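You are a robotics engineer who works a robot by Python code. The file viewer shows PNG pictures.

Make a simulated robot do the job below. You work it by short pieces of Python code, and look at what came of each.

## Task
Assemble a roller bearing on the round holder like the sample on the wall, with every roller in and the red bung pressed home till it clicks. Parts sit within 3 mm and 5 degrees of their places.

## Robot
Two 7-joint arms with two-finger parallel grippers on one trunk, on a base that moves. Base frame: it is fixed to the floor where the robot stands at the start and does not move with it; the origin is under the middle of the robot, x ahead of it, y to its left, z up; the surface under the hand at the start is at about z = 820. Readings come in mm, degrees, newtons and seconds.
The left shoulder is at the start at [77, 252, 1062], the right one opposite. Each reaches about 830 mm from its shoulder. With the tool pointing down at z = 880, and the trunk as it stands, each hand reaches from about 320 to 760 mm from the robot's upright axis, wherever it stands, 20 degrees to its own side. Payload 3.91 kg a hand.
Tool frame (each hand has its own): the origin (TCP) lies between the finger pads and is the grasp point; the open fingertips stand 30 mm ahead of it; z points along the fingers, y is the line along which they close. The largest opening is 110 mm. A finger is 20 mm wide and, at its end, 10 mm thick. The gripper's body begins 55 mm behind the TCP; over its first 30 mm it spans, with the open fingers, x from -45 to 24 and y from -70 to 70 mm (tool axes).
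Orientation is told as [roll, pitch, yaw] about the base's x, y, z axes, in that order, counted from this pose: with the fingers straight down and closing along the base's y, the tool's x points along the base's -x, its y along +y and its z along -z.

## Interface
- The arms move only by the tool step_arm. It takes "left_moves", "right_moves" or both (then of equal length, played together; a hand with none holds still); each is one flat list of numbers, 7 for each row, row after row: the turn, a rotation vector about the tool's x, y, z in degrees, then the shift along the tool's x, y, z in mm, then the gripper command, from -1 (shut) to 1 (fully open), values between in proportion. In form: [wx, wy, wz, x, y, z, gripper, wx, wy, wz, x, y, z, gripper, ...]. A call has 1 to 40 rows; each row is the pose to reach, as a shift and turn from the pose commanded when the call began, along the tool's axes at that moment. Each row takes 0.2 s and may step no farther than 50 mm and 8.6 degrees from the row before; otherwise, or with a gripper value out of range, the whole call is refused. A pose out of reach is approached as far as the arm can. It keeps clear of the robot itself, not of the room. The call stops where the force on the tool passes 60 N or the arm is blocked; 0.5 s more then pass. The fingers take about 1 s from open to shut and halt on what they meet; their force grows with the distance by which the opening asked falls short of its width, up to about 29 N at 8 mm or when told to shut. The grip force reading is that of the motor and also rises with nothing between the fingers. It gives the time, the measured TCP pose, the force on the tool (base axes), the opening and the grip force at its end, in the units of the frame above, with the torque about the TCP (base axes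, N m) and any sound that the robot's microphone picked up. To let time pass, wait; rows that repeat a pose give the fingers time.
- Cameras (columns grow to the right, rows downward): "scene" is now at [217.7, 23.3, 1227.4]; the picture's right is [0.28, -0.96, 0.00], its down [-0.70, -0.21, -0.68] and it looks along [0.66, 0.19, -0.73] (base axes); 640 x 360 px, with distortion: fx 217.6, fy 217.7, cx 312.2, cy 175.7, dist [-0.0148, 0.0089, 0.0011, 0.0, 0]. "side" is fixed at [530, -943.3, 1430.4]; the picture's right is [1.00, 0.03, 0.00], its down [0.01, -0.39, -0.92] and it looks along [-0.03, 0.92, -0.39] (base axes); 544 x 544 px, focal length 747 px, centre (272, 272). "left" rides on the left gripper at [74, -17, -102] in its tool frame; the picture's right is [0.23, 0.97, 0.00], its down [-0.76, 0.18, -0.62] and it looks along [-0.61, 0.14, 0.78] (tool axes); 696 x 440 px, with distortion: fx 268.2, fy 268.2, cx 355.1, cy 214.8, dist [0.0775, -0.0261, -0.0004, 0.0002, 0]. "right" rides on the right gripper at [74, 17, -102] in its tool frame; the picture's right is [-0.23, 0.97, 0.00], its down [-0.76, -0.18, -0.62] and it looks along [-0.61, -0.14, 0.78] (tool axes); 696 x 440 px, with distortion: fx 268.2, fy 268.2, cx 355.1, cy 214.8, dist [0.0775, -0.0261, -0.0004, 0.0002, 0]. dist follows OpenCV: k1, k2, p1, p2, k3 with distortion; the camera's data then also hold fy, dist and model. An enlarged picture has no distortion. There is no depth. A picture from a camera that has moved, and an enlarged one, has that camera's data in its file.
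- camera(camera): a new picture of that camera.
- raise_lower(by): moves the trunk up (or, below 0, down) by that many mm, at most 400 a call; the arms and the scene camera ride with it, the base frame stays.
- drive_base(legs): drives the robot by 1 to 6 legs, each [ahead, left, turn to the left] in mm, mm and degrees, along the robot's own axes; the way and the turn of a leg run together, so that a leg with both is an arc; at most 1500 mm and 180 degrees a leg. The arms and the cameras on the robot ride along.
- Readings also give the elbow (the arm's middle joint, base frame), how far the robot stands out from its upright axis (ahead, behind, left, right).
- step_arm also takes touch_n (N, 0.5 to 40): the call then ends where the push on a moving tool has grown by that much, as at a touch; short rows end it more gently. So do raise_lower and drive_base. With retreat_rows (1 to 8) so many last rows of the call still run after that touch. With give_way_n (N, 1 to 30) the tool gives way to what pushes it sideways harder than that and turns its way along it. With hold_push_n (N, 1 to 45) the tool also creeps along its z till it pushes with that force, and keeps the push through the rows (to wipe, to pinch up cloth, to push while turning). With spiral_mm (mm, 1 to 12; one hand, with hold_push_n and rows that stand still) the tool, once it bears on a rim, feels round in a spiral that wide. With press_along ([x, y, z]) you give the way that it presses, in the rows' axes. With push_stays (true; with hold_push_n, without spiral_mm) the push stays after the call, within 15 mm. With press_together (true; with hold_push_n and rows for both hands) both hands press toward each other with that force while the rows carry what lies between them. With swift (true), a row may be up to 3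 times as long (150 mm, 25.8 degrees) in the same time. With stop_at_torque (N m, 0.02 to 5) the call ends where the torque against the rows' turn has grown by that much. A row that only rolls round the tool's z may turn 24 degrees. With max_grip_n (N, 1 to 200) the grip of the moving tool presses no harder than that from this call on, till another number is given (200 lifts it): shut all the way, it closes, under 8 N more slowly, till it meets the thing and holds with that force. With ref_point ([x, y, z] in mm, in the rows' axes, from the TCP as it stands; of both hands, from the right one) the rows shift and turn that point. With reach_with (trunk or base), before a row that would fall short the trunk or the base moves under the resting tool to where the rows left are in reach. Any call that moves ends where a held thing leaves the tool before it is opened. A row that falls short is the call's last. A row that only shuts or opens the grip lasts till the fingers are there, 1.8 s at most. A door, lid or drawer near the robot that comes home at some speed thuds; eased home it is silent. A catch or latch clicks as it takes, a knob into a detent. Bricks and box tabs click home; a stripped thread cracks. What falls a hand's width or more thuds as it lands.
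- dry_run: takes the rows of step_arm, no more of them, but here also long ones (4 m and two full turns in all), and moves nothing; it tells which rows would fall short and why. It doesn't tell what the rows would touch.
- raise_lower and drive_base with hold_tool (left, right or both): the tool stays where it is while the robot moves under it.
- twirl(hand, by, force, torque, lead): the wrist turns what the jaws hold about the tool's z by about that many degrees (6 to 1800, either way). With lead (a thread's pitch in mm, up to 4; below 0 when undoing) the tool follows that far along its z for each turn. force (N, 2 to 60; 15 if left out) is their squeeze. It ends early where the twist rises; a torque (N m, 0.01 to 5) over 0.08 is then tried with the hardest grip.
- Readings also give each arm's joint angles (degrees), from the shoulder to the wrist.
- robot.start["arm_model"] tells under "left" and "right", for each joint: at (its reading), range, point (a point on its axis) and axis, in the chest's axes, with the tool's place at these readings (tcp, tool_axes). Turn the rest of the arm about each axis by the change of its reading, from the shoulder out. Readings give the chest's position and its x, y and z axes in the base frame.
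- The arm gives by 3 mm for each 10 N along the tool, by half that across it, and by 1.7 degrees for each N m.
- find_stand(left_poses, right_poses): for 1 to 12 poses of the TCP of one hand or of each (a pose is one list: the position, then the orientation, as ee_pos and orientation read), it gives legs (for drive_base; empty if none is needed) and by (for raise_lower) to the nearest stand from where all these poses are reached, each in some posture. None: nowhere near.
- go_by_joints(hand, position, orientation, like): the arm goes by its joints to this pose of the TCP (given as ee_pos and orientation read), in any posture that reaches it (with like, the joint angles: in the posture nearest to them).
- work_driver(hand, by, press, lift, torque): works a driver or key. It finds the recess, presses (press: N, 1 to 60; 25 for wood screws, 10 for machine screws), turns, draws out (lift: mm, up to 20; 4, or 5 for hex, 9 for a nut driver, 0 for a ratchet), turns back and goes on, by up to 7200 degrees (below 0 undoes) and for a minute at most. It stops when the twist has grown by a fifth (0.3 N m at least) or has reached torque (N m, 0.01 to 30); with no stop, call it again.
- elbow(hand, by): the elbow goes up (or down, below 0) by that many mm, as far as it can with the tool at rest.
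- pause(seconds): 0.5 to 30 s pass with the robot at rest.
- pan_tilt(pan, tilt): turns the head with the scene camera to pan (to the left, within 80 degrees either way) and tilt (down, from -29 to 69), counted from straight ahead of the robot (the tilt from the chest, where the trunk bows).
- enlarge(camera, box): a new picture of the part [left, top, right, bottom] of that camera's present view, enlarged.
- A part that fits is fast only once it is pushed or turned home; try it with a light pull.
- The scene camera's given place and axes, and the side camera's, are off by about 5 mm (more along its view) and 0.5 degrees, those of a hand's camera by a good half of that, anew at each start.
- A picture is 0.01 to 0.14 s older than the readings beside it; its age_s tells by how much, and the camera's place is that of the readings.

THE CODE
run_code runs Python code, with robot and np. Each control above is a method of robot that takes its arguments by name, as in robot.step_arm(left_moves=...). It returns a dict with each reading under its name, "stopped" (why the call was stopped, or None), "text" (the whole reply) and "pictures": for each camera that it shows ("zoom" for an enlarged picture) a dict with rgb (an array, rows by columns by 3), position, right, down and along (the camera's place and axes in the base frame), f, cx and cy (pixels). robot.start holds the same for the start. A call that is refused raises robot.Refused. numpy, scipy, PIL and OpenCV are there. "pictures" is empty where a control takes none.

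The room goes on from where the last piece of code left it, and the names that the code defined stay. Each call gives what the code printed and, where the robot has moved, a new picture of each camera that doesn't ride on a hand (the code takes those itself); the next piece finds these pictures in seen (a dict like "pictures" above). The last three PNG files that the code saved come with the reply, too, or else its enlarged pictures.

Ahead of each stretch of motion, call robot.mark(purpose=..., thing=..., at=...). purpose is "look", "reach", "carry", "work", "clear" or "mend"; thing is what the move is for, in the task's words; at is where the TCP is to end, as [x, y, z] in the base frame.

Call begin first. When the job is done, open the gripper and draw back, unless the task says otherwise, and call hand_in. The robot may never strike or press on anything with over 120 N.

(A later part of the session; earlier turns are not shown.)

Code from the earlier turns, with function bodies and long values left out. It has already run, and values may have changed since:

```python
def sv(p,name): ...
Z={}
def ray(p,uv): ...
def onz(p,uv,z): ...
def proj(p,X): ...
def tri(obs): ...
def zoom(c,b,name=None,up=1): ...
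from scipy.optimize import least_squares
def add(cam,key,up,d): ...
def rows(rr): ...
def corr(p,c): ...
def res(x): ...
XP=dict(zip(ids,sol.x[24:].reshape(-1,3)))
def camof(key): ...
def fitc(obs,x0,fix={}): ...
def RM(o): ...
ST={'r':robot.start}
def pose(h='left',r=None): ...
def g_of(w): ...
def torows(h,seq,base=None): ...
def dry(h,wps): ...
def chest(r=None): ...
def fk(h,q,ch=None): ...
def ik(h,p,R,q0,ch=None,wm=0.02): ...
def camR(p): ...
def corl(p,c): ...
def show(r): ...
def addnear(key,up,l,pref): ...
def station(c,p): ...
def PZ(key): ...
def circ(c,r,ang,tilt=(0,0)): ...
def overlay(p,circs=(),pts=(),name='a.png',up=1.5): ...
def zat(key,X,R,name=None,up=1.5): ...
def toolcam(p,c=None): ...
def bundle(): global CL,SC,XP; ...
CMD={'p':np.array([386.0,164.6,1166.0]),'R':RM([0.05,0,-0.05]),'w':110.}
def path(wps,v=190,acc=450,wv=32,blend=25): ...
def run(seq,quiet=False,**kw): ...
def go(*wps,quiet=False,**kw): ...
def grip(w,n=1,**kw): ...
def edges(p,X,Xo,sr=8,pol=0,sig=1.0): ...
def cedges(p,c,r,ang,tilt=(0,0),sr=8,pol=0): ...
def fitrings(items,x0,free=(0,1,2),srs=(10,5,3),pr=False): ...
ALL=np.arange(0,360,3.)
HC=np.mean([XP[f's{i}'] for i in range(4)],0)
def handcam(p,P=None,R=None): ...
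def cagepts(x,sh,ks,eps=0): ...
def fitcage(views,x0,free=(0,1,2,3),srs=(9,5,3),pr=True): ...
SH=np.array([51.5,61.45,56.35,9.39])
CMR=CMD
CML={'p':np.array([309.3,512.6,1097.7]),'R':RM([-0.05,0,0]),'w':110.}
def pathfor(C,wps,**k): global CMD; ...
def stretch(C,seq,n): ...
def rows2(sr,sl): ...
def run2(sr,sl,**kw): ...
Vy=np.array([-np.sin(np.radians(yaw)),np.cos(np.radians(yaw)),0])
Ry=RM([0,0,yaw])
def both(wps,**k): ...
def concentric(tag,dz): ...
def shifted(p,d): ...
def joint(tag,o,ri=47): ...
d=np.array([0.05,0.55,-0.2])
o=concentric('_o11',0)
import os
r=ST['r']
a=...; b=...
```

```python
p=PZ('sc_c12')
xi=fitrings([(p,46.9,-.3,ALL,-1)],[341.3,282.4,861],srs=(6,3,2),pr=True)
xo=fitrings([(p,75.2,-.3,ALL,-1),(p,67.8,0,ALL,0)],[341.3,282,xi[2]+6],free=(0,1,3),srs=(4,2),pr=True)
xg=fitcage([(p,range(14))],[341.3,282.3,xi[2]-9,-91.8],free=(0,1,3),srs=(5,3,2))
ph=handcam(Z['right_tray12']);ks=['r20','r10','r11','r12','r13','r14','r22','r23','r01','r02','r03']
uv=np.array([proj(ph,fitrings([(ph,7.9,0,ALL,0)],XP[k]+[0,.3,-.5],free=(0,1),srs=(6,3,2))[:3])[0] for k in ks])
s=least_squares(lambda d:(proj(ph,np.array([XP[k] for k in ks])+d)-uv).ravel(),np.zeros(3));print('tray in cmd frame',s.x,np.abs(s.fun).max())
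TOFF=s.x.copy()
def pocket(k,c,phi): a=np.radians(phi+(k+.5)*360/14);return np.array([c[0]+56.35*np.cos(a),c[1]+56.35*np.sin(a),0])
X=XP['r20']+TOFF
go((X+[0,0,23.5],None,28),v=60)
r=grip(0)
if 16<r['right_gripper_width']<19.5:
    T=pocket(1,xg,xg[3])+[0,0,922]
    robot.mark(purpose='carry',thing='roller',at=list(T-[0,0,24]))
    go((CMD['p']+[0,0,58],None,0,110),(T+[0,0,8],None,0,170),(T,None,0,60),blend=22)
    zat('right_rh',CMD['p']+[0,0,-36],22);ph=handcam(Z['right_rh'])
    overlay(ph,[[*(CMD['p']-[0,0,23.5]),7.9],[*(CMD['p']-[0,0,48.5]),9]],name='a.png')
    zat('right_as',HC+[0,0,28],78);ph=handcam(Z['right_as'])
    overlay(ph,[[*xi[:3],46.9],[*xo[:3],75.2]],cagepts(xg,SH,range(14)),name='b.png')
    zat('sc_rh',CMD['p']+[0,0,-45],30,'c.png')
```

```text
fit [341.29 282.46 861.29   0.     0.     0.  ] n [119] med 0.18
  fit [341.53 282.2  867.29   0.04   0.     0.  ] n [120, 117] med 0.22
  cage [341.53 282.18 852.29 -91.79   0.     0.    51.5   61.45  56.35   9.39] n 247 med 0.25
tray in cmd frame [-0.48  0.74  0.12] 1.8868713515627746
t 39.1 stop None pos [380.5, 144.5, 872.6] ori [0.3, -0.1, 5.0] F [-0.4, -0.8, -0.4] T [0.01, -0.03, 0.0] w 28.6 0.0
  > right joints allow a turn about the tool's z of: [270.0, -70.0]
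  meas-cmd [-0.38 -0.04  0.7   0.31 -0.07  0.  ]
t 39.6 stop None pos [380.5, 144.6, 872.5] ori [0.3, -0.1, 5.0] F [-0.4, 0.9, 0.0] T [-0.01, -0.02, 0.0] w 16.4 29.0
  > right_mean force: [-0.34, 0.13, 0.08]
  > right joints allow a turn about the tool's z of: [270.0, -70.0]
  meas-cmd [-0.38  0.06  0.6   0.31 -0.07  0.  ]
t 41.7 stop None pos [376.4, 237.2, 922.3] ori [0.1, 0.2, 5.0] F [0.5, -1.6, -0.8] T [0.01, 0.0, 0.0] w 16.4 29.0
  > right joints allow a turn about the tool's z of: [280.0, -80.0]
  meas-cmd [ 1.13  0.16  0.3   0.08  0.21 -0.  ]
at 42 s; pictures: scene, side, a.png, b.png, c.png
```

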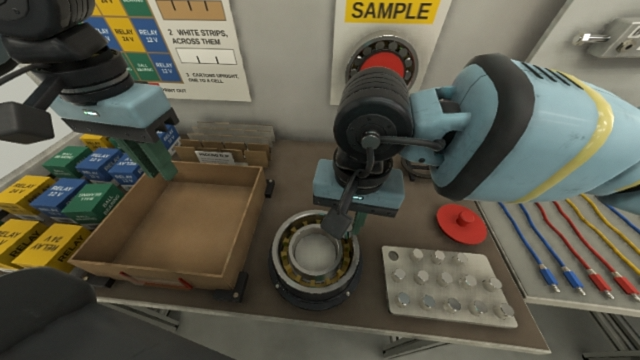

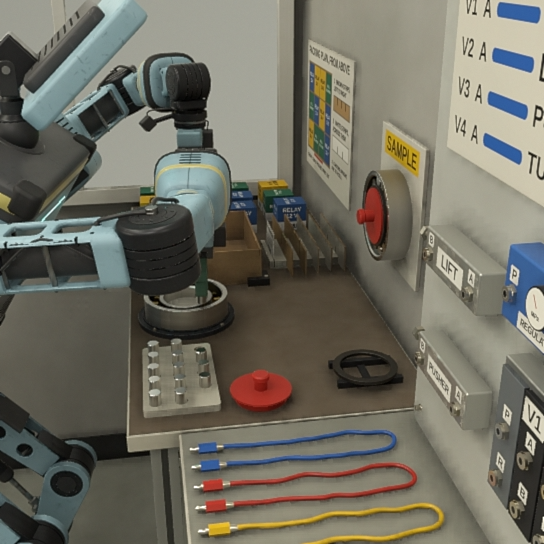

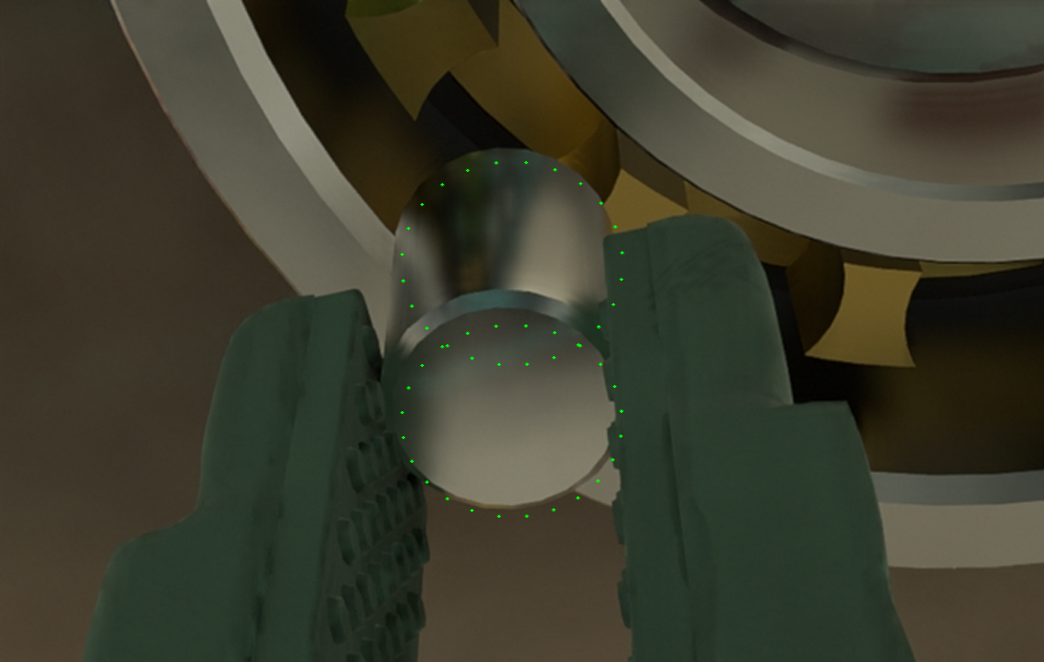

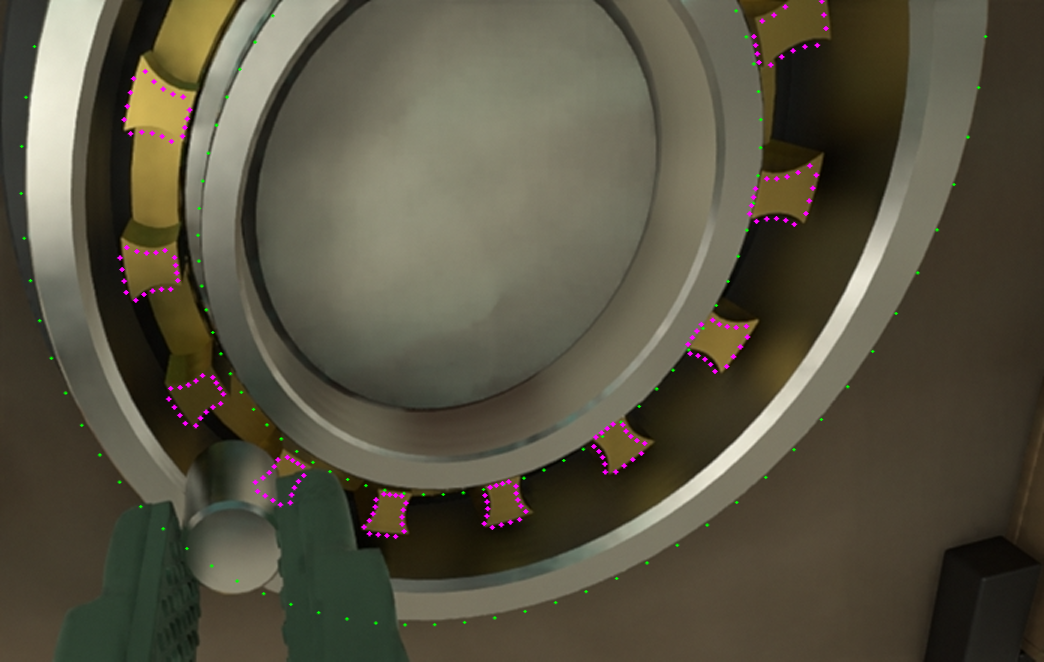

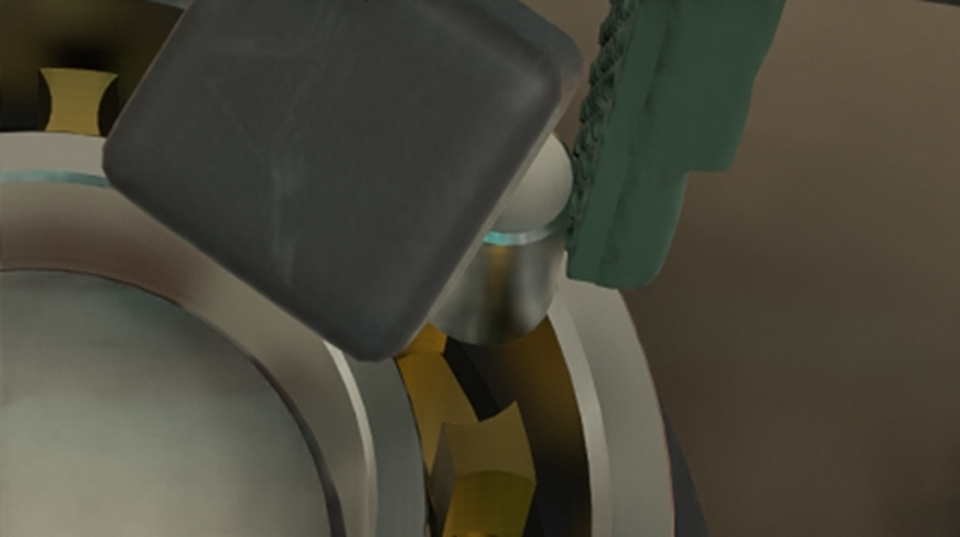

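```python
ps=zat('side_rh',CMD['p']+[0,0,-40],40,'a.png',1.8)
ph=handcam(Z['right_rh'])
x0=CMD['p']-[0.9,0.1,23.5]
for z in (0,-0.5,-1,-1.5):
    xt=fitrings([(ph,8.1,0,np.r_[np.arange(-40,50,3.),np.arange(110,260,3.)],0)],x0+[-.58*z,0,z],free=(0,1,3),srs=(6,3,2),pr=True)
    xb=fitrings([(ph,9,0,np.arange(105,255,3.),0)],xt[:3]-[0,0,24.5],free=(1,2),srs=(8,4,2),pr=True)
def assembly(ph,phi,skip=(),pr=True):
    xi=fitrings([(ph,46.9,-.3,ALL,-1),(ph,75.2,5.7,ALL,-1)],[341.2,282.7,861],srs=(12,6,3))
    xi=fitrings([(ph,46.9,-.3,ALL,-1)],xi[:3],free=(0,1),srs=(4,2),pr=pr)
    xo=fitrings([(ph,75.2,-.3,ALL,-1)],xi[:3]+[0.1,-.3,6],free=(0,1),srs=(4,2),pr=pr)
    xg=fitcage([(ph,[k for k in range(14) if k not in skip])],[xi[0]+.1,xi[1]-.25,xi[2]-9,phi],free=(0,1,2,3),srs=(5,3,2),pr=pr)
    return xi,xo,xg
A=assembly(handcam(Z['right_as']),-91.8)
print('pocket',pocket(1,A[2],A[2][3]),'cmd',CMD['p'])
```

```text
fit [374.04 236.71 898.5   -0.05   0.     0.  ] n [76] med 0.2
  fit [374.04 236.65 873.65   0.     0.     0.  ] n [45] med 0.16
  fit [374.33 236.67 898.    -0.02   0.     0.  ] n [76] med 0.2
  fit [374.33 236.6  872.94   0.     0.     0.  ] n [46] med 0.11
  fit [374.61 236.63 897.5    0.01   0.     0.  ] n [76] med 0.2
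  fit [374.61 236.55 872.24   0.     0.     0.  ] n [47] med 0.15
  fit [374.9  236.58 897.     0.05   0.     0.  ] n [76] med 0.2
  fit [374.9  236.5  871.53   0.     0.     0.  ] n [47] med 0.2
  fit [340.64 283.16 860.48   0.     0.     0.  ] n [87] med 0.33
  fit [341.09 282.84 866.48   0.     0.     0.  ] n [64] med 0.27
  cage [340.74 282.77 852.21 -91.78   0.     0.    51.5   61.45  56.35   9.39] n 158 med 0.23
pocket [374.49 237.64   0.  ] cmd [375.27 237.04 922.  ]
at 42 s; pictures: a.png
```

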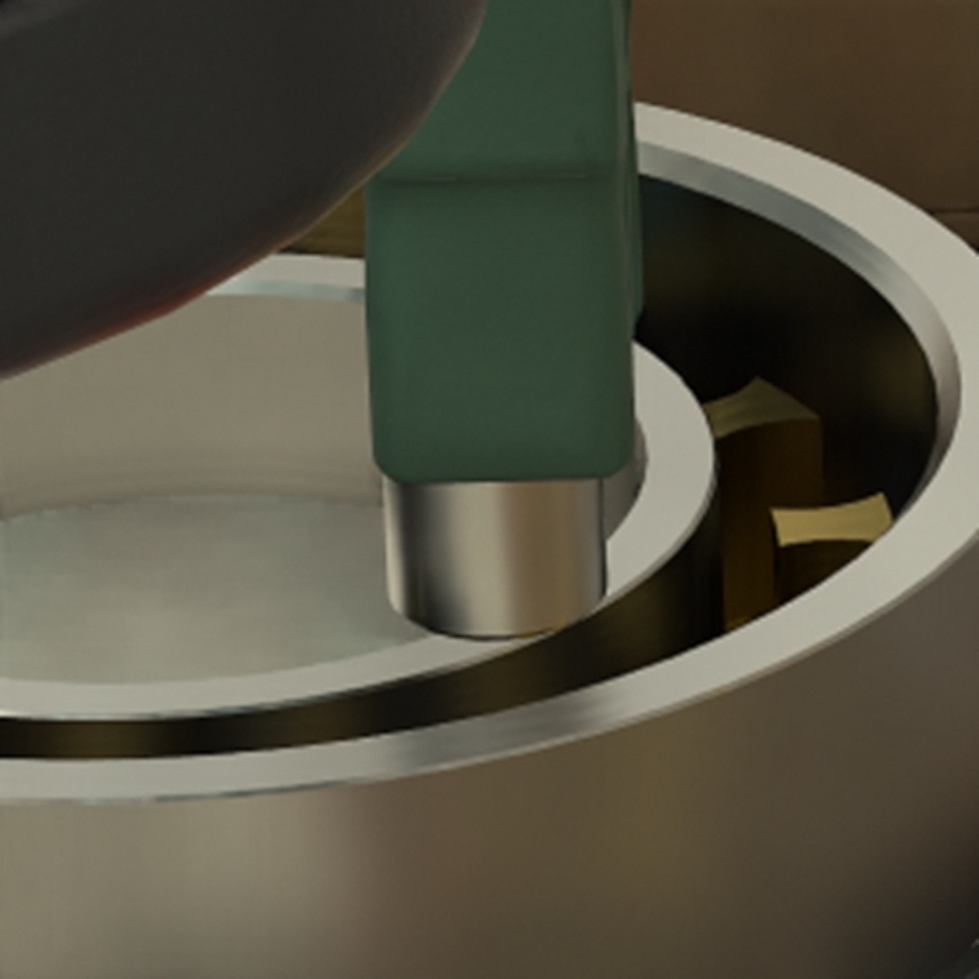

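```python
def ony(p,uv,y): d=ray(p,uv)[0];return p['position']+d*(y-p['position'][1])/d[1]
print('roller bottom centre',ony(ps,np.array([497,593])/1.8,236.2),'front edge',ony(ps,np.array([497,638])/1.8,227.2),'upper',ony(ps,np.array([493.5,485])/1.8,236.2))
print('finger tip',ony(ps,np.array([502,481])/1.8,219))
gs=fitcage([(PZ('side_c8'),[10,11,12,13,0,1,2,3,4,5])],[*xg[:3],-91.8],free=(0,2,3),srs=(6,3,2));print(pocket(1,gs,gs[3]))
fitrings([(ps,46.9,-.3,np.r_[np.arange(-120,-60,1.),np.arange(-30,35,1.)],-1)],[341.3,282.45,861.3],free=(0,2),pr=True)
fitrings([(ps,75.2,-.3,np.r_[np.arange(-110,-15,1.),np.arange(20,50,1.)],-1)],[341.3,282.15,867.3],free=(0,2),pr=True)
```

```text
roller bottom centre [375.48 236.2  872.59] front edge [376.51 227.2  872.78] upper [375.57 236.2  882.42]
finger tip [378.56 219.   890.81]
  cage [341.82 282.18 852.46 -91.67   0.     0.    51.5   61.45  56.35   9.39] n 171 med 0.19
[375.65 237.11   0.  ]
  fit [341.47 282.45 861.24   0.     0.     0.  ] n [88] med 0.35
  fit [341.22 282.15 867.97   0.     0.     0.  ] n [78] med 0.18
at 42 s; pictures: none, as the robot has not moved
```

```python
d=np.array([0.2,1.1,0]);p0=CMD['p']+d
r=go((p0+[0,0,-5],None,0),([p0[0],p0[1],898],None,0),v=40,touch_n=6)
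zat('right_rh',CMD['p']+[0,0,-36],22);ph=handcam(Z['right_rh'])
xt=fitrings([(ph,8.08,0,np.r_[np.arange(-40,50,3.),np.arange(110,260,3.)],0)],CMD['p']-[.95,.37,24],free=(0,1),srs=(6,3,2),pr=True)
overlay(ph,[[*xt[:3],8.08]],name='a.png')
zat('right_as',HC+[0,0,28],78);A=assembly(handcam(Z['right_as']),-91.8);print('pocket',pocket(1,A[2],A[2][3]))
ps=zat('side_rh',CMD['p']+[0,0,-30],40,'b.png',1.2)
```

```text
t 43.1 stop None pos [376.3, 238.3, 899.3] ori [0.0, 0.1, 5.0] F [0.2, -0.5, 3.6] T [-0.08, -0.03, 0.02] w 16.4 28.7
  > right joints allow a turn about the tool's z of: [290.0, -80.0]
  meas-cmd [ 0.83  0.16  1.3  -0.01  0.1   0.  ]
  fit [374.52 237.77 874.     0.     0.     0.  ] n [69] med 0.16
  fit [340.5  283.33 859.75   0.     0.     0.  ] n [81] med 0.22
  fit [340.85 283.01 865.75   0.     0.     0.  ] n [65] med 0.25
  cage [340.62 282.99 851.18 -91.8    0.     0.    51.5   61.45  56.35   9.39] n 141 med 0.2
pocket [374.35 237.86   0.  ]
at 43 s; pictures: scene, side, a.png, b.png
```

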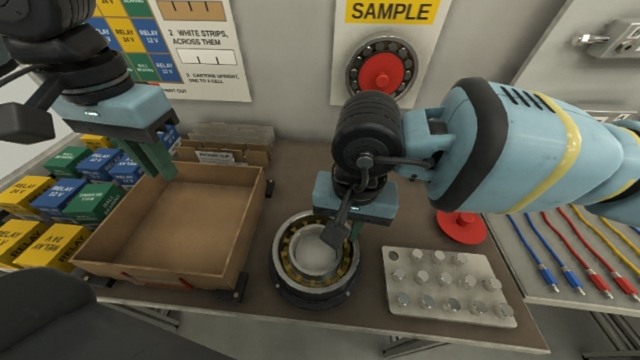

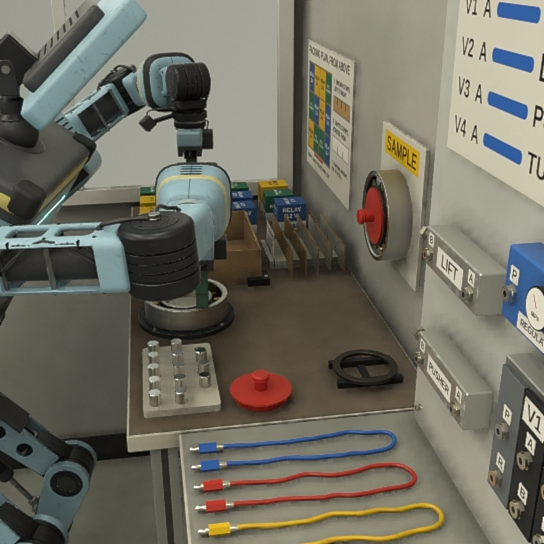

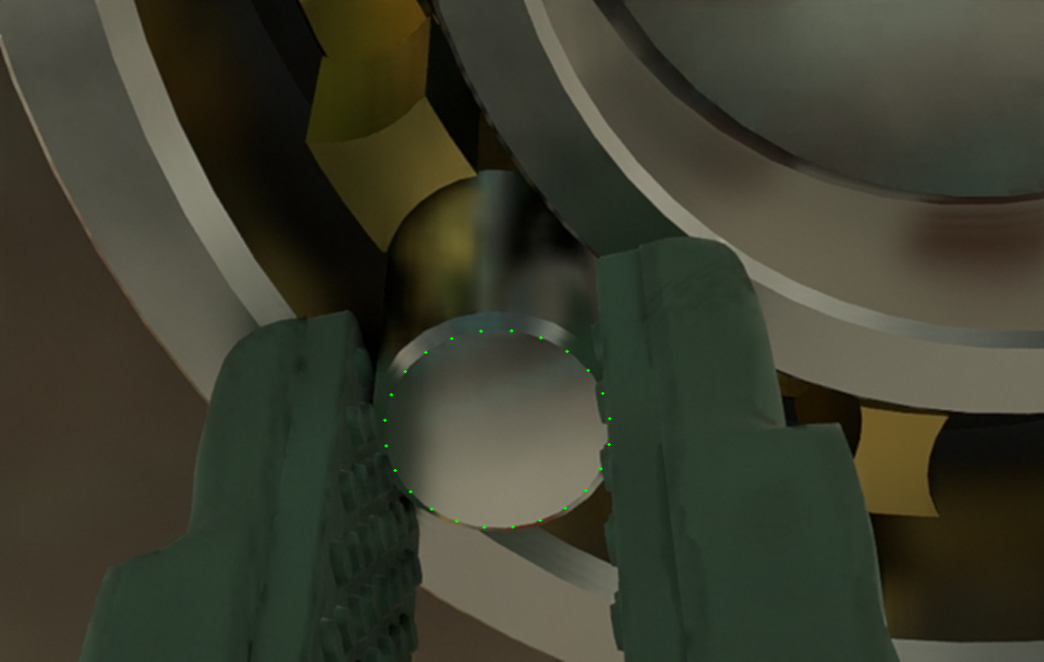

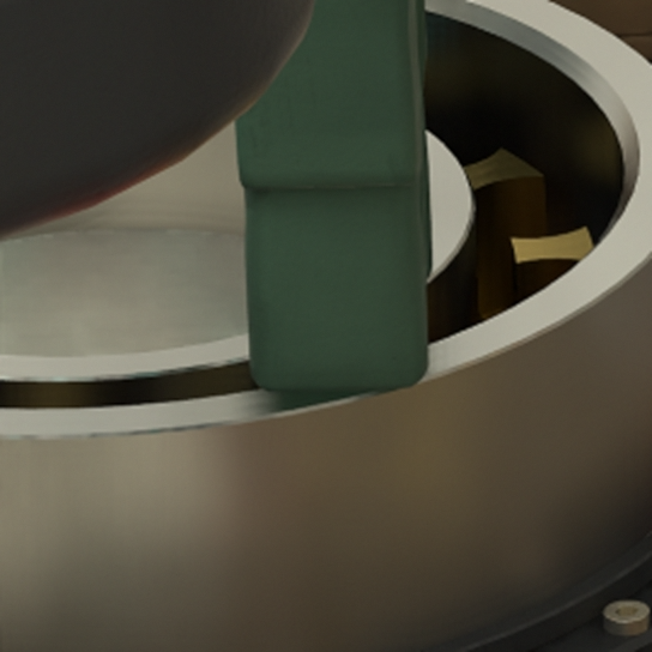

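```python
robot.mark(purpose='clear',thing='roller',at=list(CMD['p']+[0,0,1.5]))
run([(CMD['p']+[0,0,1.5],CMD['R'],27)])
zat('right_rh',CMD['p']+[0,0,-40],22);ph=handcam(Z['right_rh'])
pk=pocket(1,A[2],A[2][3])
overlay(ph,[[pk[0],pk[1],859.6,8.08]],name='a.png')
```

```text
t 43.8 stop None pos [376.3, 238.3, 899.3] ori [-0.1, -0.1, 5.0] F [0.5, 0.5, 1.1] T [0.0, -0.01, -0.01] w 27.3 0.1
  > right joints allow a turn about the tool's z of: [290.0, -80.0]
  meas-cmd [ 0.83  0.16 -0.2  -0.09 -0.11 -0.  ]
at 44 s; pictures: scene, side, a.png
```

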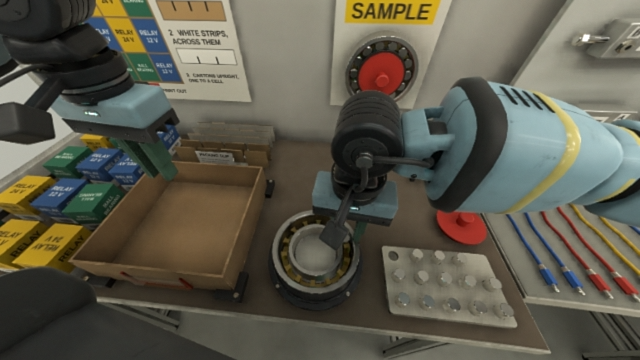

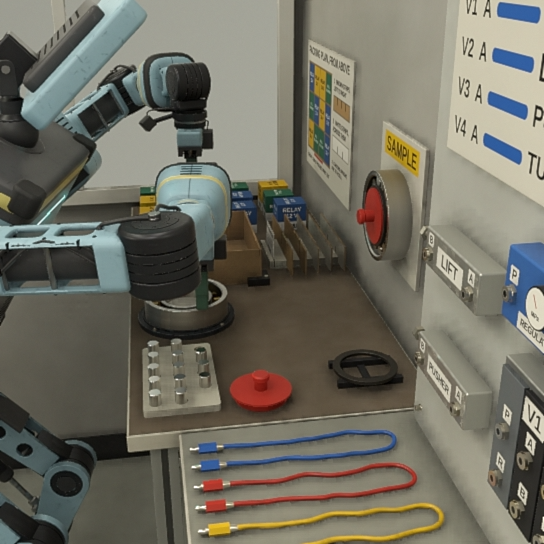

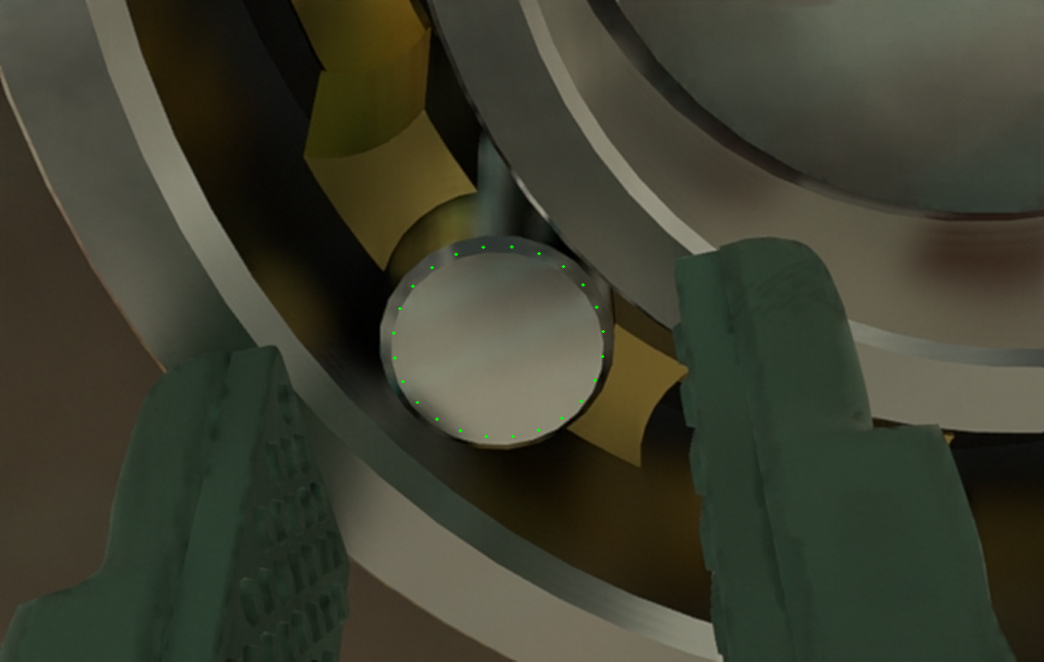

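```python
DONE=[1];PHI=[-91.8];LEARN={'d':np.array([0.0,0.9,0])}
def visible(p,X,xi,xg,hand=True):
    o=p['position'];ok=np.ones(len(X),bool)
    for dz in (3,6,8,9,15):
        Q=X+(o-X)*(dz/(o[2]-X[:,2:]));rr=np.hypot(*(Q[:,:2]-xi[:2]).T)
        ok&=rr<65
        if dz<=9: ok&=rr>47.8
        if dz<=8:
            for k in DONE: ok&=np.hypot(*(Q[:,:2]-pocket(k,xg,xg[3])[:2]).T)>9.9
    if hand:
        for z in np.arange(CMD['p'][2]-50,CMD['p'][2]+60,4.):
            Q=(X+(o-X)*((z-X[:,2:])/(o[2]-X[:,2:]))-CMD['p'])@CMD['R']
            t=Q[0,2]
            ok&=~(np.hypot(Q[:,0],Q[:,1])<11 if t>33 else (np.abs(Q[:,0])<12.5)&(np.abs(Q[:,1])<26) if t>-50 else Q[:,0]<27)
    return ok
def fitcage2(p,x0,xi,free,hand=True):
    x=np.r_[np.array(x0,float),0,0];free=list(free);ks=range(14)
    for sr in (5,3,2):
        X=cagepts(x,SH,ks);tg=proj(p,cagepts(x,SH,ks,.01))-proj(p,X);e,n,ok=edges(p,X,np.c_[tg[:,1],-tg[:,0]],sr);ok&=visible(p,X,xi,x,hand)
        def f(v):
            y=x.copy();y[free]=v
            return np.r_[((proj(p,cagepts(y,SH,ks))-e)*n).sum(1)[ok],(v-np.array(x0)[free])*.5]
        s=least_squares(f,x[free],loss='cauchy',f_scale=max(.6,sr/5));x[free]=s.x
    return x,int(ok.sum()),float(np.median(np.abs(s.fun)))
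def assembly(ph):
    xi=fitrings([(ph,46.9,-.3,ALL,-1),(ph,75.2,5.7,ALL,-1),(ph,67.8,6,ALL,0)],[341.,282.7,860.7],srs=(12,6,3))
    xo=fitrings([(ph,75.2,-.3,ALL,-1),(ph,67.8,0,ALL,0)],xi[:3]+[0.1,-.1,6],free=(0,1),srs=(4,2))
    xi=fitrings([(ph,46.9,-.3,ALL,-1)],xi[:3]+[-.2,.2,0],free=(0,1),srs=(4,2))
    xg,n,med=fitcage2(ph,[xi[0]+.1,xi[1]-.25,xi[2]-8.5,PHI[-1]],xi,(0,1,2,3))
    return xi,xo,xg,n,med
TOPA=np.r_[np.arange(-40,50,3.),np.arange(110,260,3.)]
def pick(rid,k):
    X=XP[rid]+TOFF+[-.5,-.3,0]+[0,0,23.5];c=CMD['p']
    robot.mark(purpose='reach',thing='roller',at=list(X))
    go((c+[0,0,18],None,28,110),(X+[0,0,40],None,28,200),(X,None,28,70),blend=16,quiet=True)
    r=grip(0,quiet=True);assert 15.5<r['right_gripper_width']<19 and not r['stopped'],r['text']
    print(rid,'gripped',r['right_gripper_width'],r['right_wrist_force'])
    T=pocket(k,[341.5,282.2],PHI[-1])+LEARN['d']+[0,0,922]
    robot.mark(purpose='carry',thing='roller',at=list(T-[0,0,22.5]))
    r=go((CMD['p']+[0,0,58],None,0,110),(T+[0,0,8],None,0,190),(T,None,0,60),blend=22,quiet=True);assert not r['stopped']
def measure(k):
    zat('right_rh',CMD['p']+[0,0,-36],22);ph=handcam(Z['right_rh']);best=None
    for dx in (-2,-1,0,1):
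        xt=fitrings([(ph,8.08,0,TOPA,0),(ph,9,-.95,np.arange(120,240,4.),0)],CMD['p']+[dx,-.37,-24],free=(0,1),srs=(6,3,2))
        sc=0
        for rr,dz,an in((8.08,0,TOPA),(9,-.95,np.arange(120,240,4.))):
            a,e,n=cedges(ph,xt[:3]+[0,0,dz],rr,an,sr=3);sc+=(np.abs(((proj(ph,circ(xt[:3]+[0,0,dz],rr,a))-e)*n).sum(1))<1).sum() if len(a) else 0
        if best is None or sc>best[0]: best=(sc,xt)
    sc,xt=best
    xb=fitrings([(ph,9,0,np.arange(105,255,3.),0)],xt[:3]-[0,0,25.06],free=(0,1),srs=(6,3,2))
    overlay(ph,[[*xt[:3],8.08],[*xb[:3],9]],name='a.png',up=.8)
    zat('right_as',HC+[0,0,28],78);pa=handcam(Z['right_as']);xi,xo,xg,n,med=assembly(pa)
    overlay(pa,[[*xi[:3],46.9],[*xo[:3],75.2]],cagepts(xg,SH,range(14))[visible(pa,cagepts(xg,SH,range(14)),xi,xg)],name='b.png',up=1.1)
    pk=pocket(k,xg,xg[3]);pr=pocket(k,(xi+xo)/2,xg[3]);e=pocket(k,[0,0],xg[3])/56.35
    tgt=pk+e*((pr-pk)@e)*.7;rl=(.3*xt+.7*xb)[:3];d=(tgt-rl)*[1,1,0]
    print(f' k{k} in hand',(xt[:3]-CMD['p'])[:2],'foot',(xb-xt)[:2],'sc',sc,'| inner',xi[:3],'o-i',(xo-xi)[:2],'c-i',(xg[:3]-xi[:3]),'phi',round(xg[3],2),n,round(med,2),'| d',d[:2])
    ok=sc>60 and np.abs((xb-xt)[:2]).max()<.7 and n>30 and med<.6 and np.linalg.norm(d)<3 and np.abs((xg[:2]-xi[:2])).max()<.9
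    return ok,d,tgt,xi,xg
def insert(k,d,tgt,xi,xg):
    p0=CMD['p']+d;zr=899.6+np.clip(xi[2]-860.6,-.5,.8)
    r=go((p0+[0,0,-5],None,0),([p0[0],p0[1],zr],None,0),v=40,touch_n=6,quiet=True)
    print(' down F',r['right_wrist_force'],'z',r['right_ee_pos'][2]);assert not r['stopped'] and r['right_wrist_force'][2]<3
    robot.mark(purpose='clear',thing='roller',at=list(CMD['p']))
    grip(27.5,quiet=True);PHI.append(xg[3]);DONE.append(k);LEARN['d']=LEARN['d']+.3*d
    zat('right_rs',CMD['p']+[0,0,-40],22);ph=handcam(Z['right_rs'])
    x=fitrings([(ph,8.08,0,ALL,0),(ph,9,-.95,np.arange(100,260,3.),0)],[tgt[0],tgt[1],xi[2]-.9],free=(0,1),srs=(7,3,2))
    a,e,n=cedges(ph,x[:3],8.08,ALL,sr=3);sc=(np.abs(((proj(ph,circ(x[:3],8.08,a))-e)*n).sum(1))<1).sum()
    overlay(ph,[[*x[:3],8.08]],name='c.png',up=.8);print(' seated off',(x[:2]-tgt[:2]),'sc',sc,'t',ST['r']['time_s'])
    return sc>60 and np.abs(x[:2]-tgt[:2]).max()<1.1
def cycle(rid,k):
    pick(rid,k);ok,*m=measure(k);LEARN['m']=m
    if not ok: print('CHECK measure');return False
    return insert(k,*m)
print(cycle('r10',8))
```

```text
r10 gripped 16.6 [0.1, 0.5, 0.0]
 k8 in hand [ 0.24 -0.31] foot [-0.05  0.05] sc 102 | inner [340.19 282.9  860.91] o-i [ 0.16 -0.01] c-i [-0.05  0.08 -8.65] phi -91.8 104 0.22 | d [-1.5   0.08]
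 down F [0.0, -0.2, -0.5] z 899.7
 seated off [-0.22 -0.24] sc 94 t 51.1
True
at 51 s; pictures: scene, side, a.png, b.png, c.png
```

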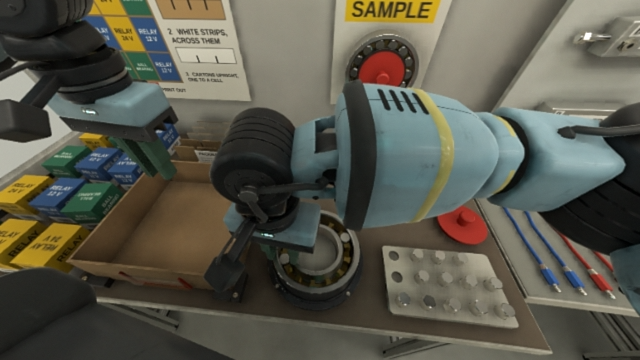

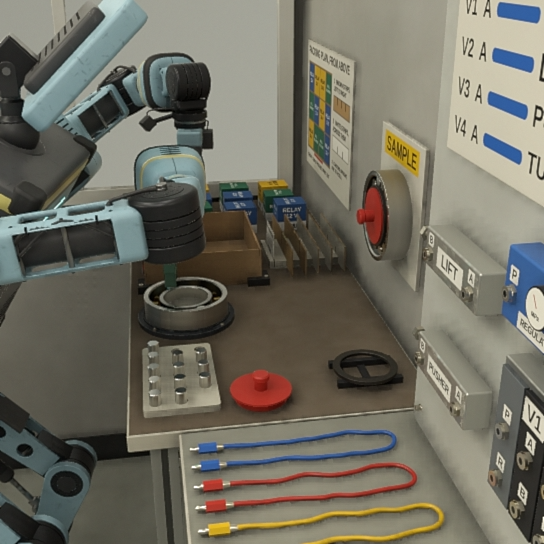

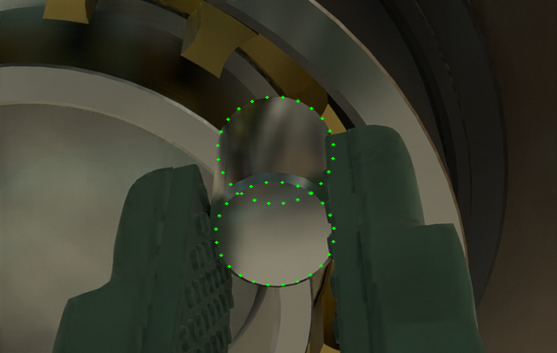

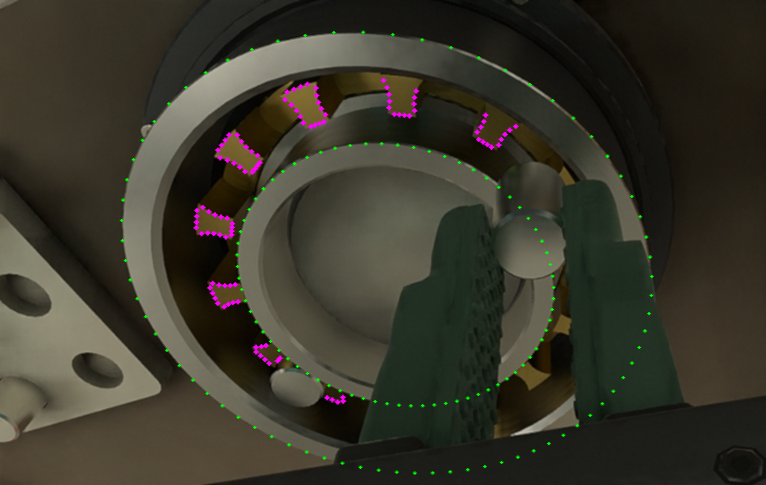

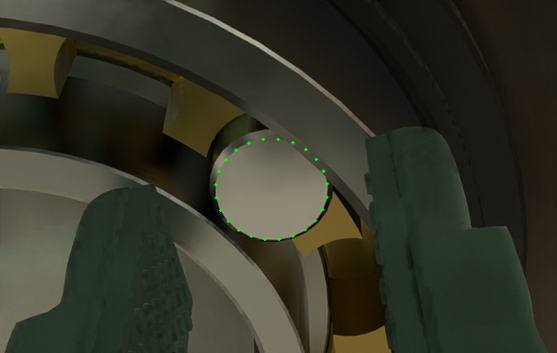

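```python
for rid,k in [('r00',9),('r21',7),('r11',6)]:
    if not cycle(rid,k): print('halt');break
```

```text
r00 gripped 16.5 [0.1, 0.8, 0.2]
 k9 in hand [ 0.51 -0.4 ] foot [-0.13  0.3 ] sc 90 | inner [341.09 283.49 860.32] o-i [ 0.07 -0.14] c-i [-0.15  0.02 -8.49] phi -91.81 87 0.17 | d [-0.4   0.52]
 down F [1.1, -1.2, 0.1] z 900.9
 seated off [ 0.05 -1.02] sc 53 t 58.6
halt
at 59 s; pictures: scene, side, a.png, b.png, c.png
```

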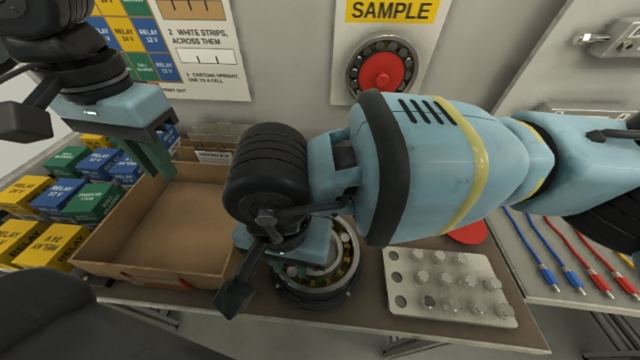

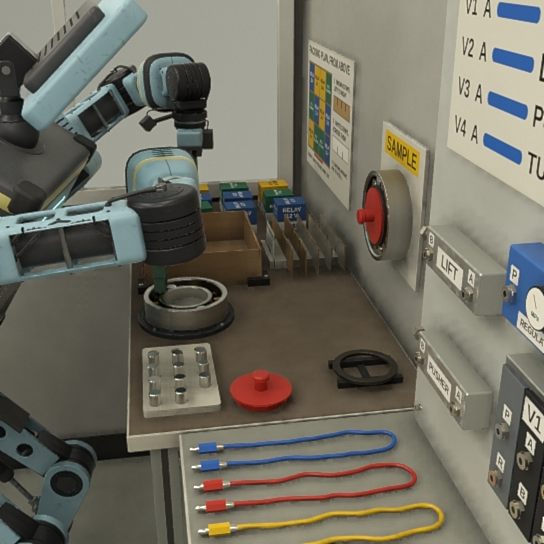

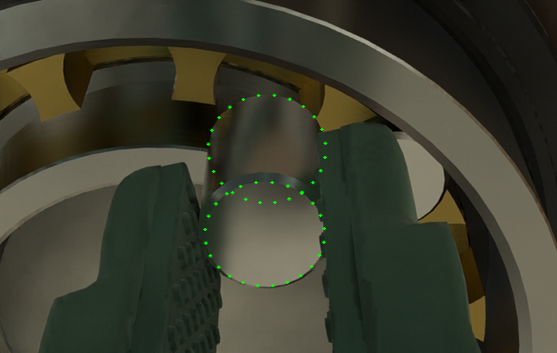

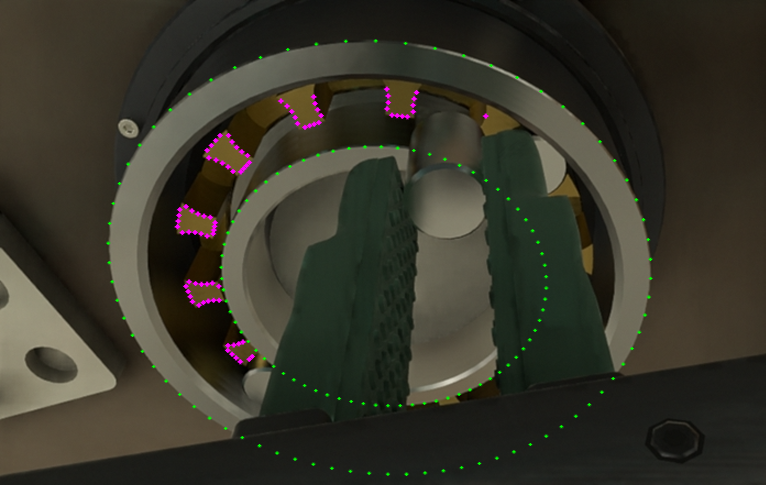

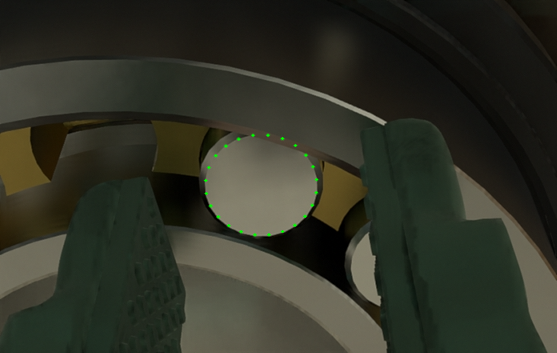

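```python
def seated(tgt,xi):
    zat('right_rs',CMD['p']+[0,0,-40],22);ph=handcam(Z['right_rs']);c=np.array([tgt[0],tgt[1],xi[2]-.9]);o=ph['position']
    X=circ(c,8.6,ALL);Q=X+(o-X)*(6/(o[2]-X[:,2:]));an=ALL[np.hypot(*(Q[:,:2]-xi[:2]).T)<66];best=None
    for dx in(-.5,0,.5):
        for dy in(-.5,0,.5):
            x=fitrings([(ph,8.08,0,an,0)],c+[dx,dy,0],free=(0,1),srs=(4,2))
            a,e,n=cedges(ph,x[:3],8.08,an,sr=2);sc=(np.abs(((proj(ph,circ(x[:3],8.08,a))-e)*n).sum(1))<.9).sum()/len(an)
            if best is None or sc>best[0]: best=(sc,x)
    sc,x=best;overlay(ph,[[*x[:3],8.08]],name='c.png',up=.8);print(' seated off',(x[:2]-tgt[:2]),'sc',round(sc,2),'t',ST['r']['time_s'])
    return sc>.65 and np.abs(x[:2]-tgt[:2]).max()<1.1
def insert(k,d,tgt,xi,xg):
    p0=CMD['p']+d;zr=899.6+np.clip(xi[2]-860.6,-.5,.8)
    r=go((p0+[0,0,-5],None,0),([p0[0],p0[1],zr],None,0),v=40,touch_n=6,quiet=True)
    print(' down F',r['right_wrist_force'],'z',r['right_ee_pos'][2]);assert not r['stopped'] and r['right_wrist_force'][2]<3
    robot.mark(purpose='clear',thing='roller',at=list(CMD['p']))
    grip(27.5,quiet=True);PHI.append(xg[3]);DONE.append(k);LEARN['d']=LEARN['d']+.3*d
    return seated(tgt,xi)
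if seated(*LEARN['m'][1:3]):
    for rid,k in [('r21',7),('r11',6),('r01',10)]:
        if not cycle(rid,k): print('halt');break
```

```text
seated off [ 0.22 -1.06] sc 0.79 t 58.6
r21 gripped 16.2 [0.2, 0.9, 0.5]
 k7 in hand [ 0.44 -0.22] foot [-0.02  0.2 ] sc 98 | inner [340.8  282.53 861.49] o-i [ 0.3  -0.04] c-i [ 0.06  0.03 -8.71] phi -91.83 111 0.26 | d [-0.47 -0.68]
 down F [0.5, 0.6, -0.5] z 900.1
 seated off [-0.77 -0.22] sc 0.98 t 66.4
r11 gripped 16.6 [0.1, 0.6, -0.3]
 k6 in hand [ 0.18 -0.29] foot [-0.05  0.09] sc 76 | inner [340.77 282.89 860.68] o-i [ 0.37 -0.07] c-i [ 0.13  0.13 -8.55] phi -91.89 126 0.26 | d [0.   0.07]
 down F [0.7, 0.6, -0.7] z 900.3
 seated off [-0.17 -0.08] sc 0.99 t 74.4
r01 gripped 16.6 [-0.6, 0.7, -0.4]
 k10 in hand [ 0.21 -0.2 ] foot [-0.01  0.1 ] sc 95 | inner [340.37 282.4  861.64] o-i [ 0.46 -0.34] c-i [ 0.26 -0.29 -8.5 ] phi -91.91 51 0.12 | d [-0.39 -0.84]
 down F [0.2, 0.0, -1.0] z 900.5
 seated off [-0.6   0.41] sc 0.99 t 82.2
at 82 s; pictures: scene, side, a.png, b.png, c.png
```

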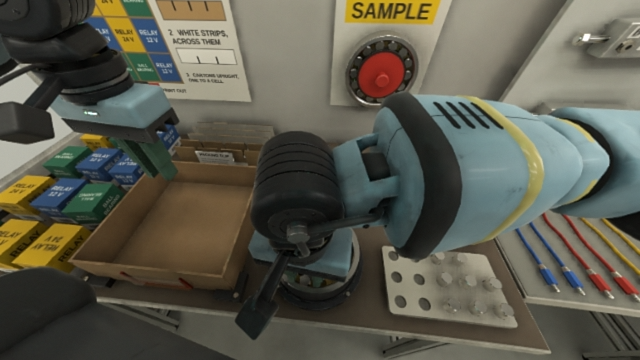

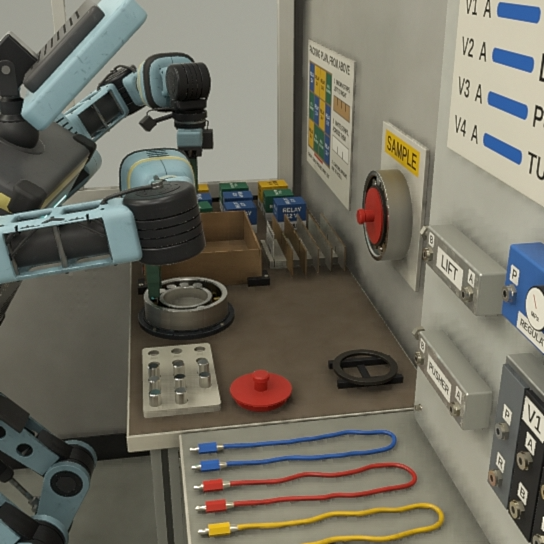

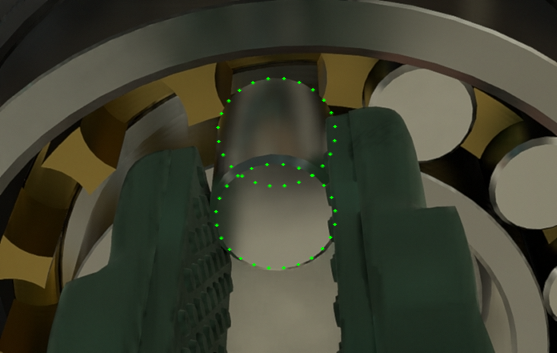

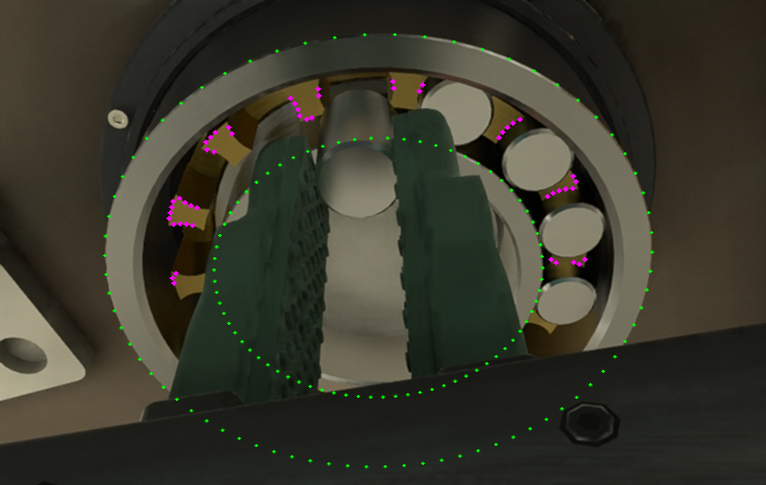

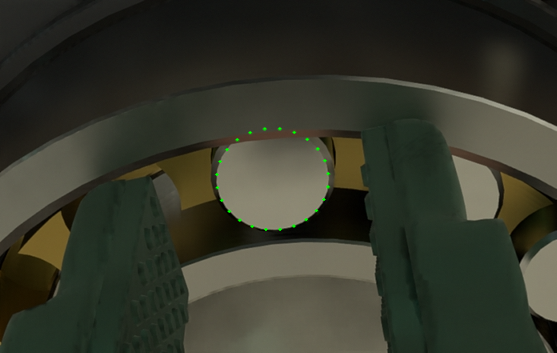

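```python
for rid,k in [('r02',11),('r22',5),('r12',12),('r23',4)]:
    if not cycle(rid,k): print('halt');break
print(DONE)
for rid in ['r03','r04','r14']:
    X=XP[rid]+[0,0,23.5];c=CMD['p']
    print(rid,robot.dry_run(right_moves=torows('right',path([(c+[0,0,18],None,28,110),(X+[0,0,40],None,28,200),(X,None,28,70),(X+[0,0,58],None,28),(c+[0,0,30],None,28)],blend=1),(CMD['p'],CMD['R'])))['text'])
```

```text
r02 gripped 16.2 [-0.4, 0.5, -0.3]
 k11 in hand [ 0.08 -0.18] foot [0.07 0.23] sc 95 | inner [340.24 282.76 860.38] o-i [ 0.29 -0.33] c-i [ 0.09 -0.41 -8.49] phi -91.89 40 0.12 | d [-0.37 -0.45]
 down F [-0.7, 0.6, -0.2] z 899.8
 seated off [0.49 0.33] sc 0.87 t 90.2
r22 gripped 16.1 [-0.4, 0.1, 0.3]
 k5 in hand [-0.48 -0.34] foot [-0.06  0.15] sc 93 | inner [340.36 282.74 860.63] o-i [ 0.46 -0.12] c-i [ 0.28  0.12 -8.44] phi -91.91 94 0.17 | d [0.54 0.3 ]
 down F [0.3, 1.5, -1.5] z 898.1
 seated off [ 0.25 -0.45] sc 0.89 t 98.1
r12 gripped 16.3 [0.5, -0.3, -0.2]
 k12 in hand [ 0.24 -0.19] foot [ 0. -0.] sc 99 | inner [340.36 283.82 862.23] o-i [ 0.22 -0.33] c-i [ 0.14 -0.35 -8.75] phi -91.88 45 0.17 | d [-0.39  0.91]
 down F [-0.3, 0.1, -0.1] z 900.1
 seated off [-0.21 -0.35] sc 0.99 t 105.8
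r23 gripped 16.3 [1.3, 0.5, -0.4]
 k4 in hand [-0.39 -0.43] foot [-0.01  0.2 ] sc 84 | inner [339.97 282.09 860.85] o-i [ 0.45 -0.1 ] c-i [ 0.35  0.04 -8.39] phi -91.89 97 0.19 | d [ 0.01 -0.7 ]
 down F [-0.7, 0.2, -1.1] z 899.4
 seated off [-0.08  0.05] sc 0.99 t 114.1
[1, 8, 9, 7, 6, 10, 11, 5, 12, 4]
r03 every row is in reach
r04 every row is in reach
r14 every row is in reach
at 114 s; pictures: scene, side, a.png, b.png, c.png
```

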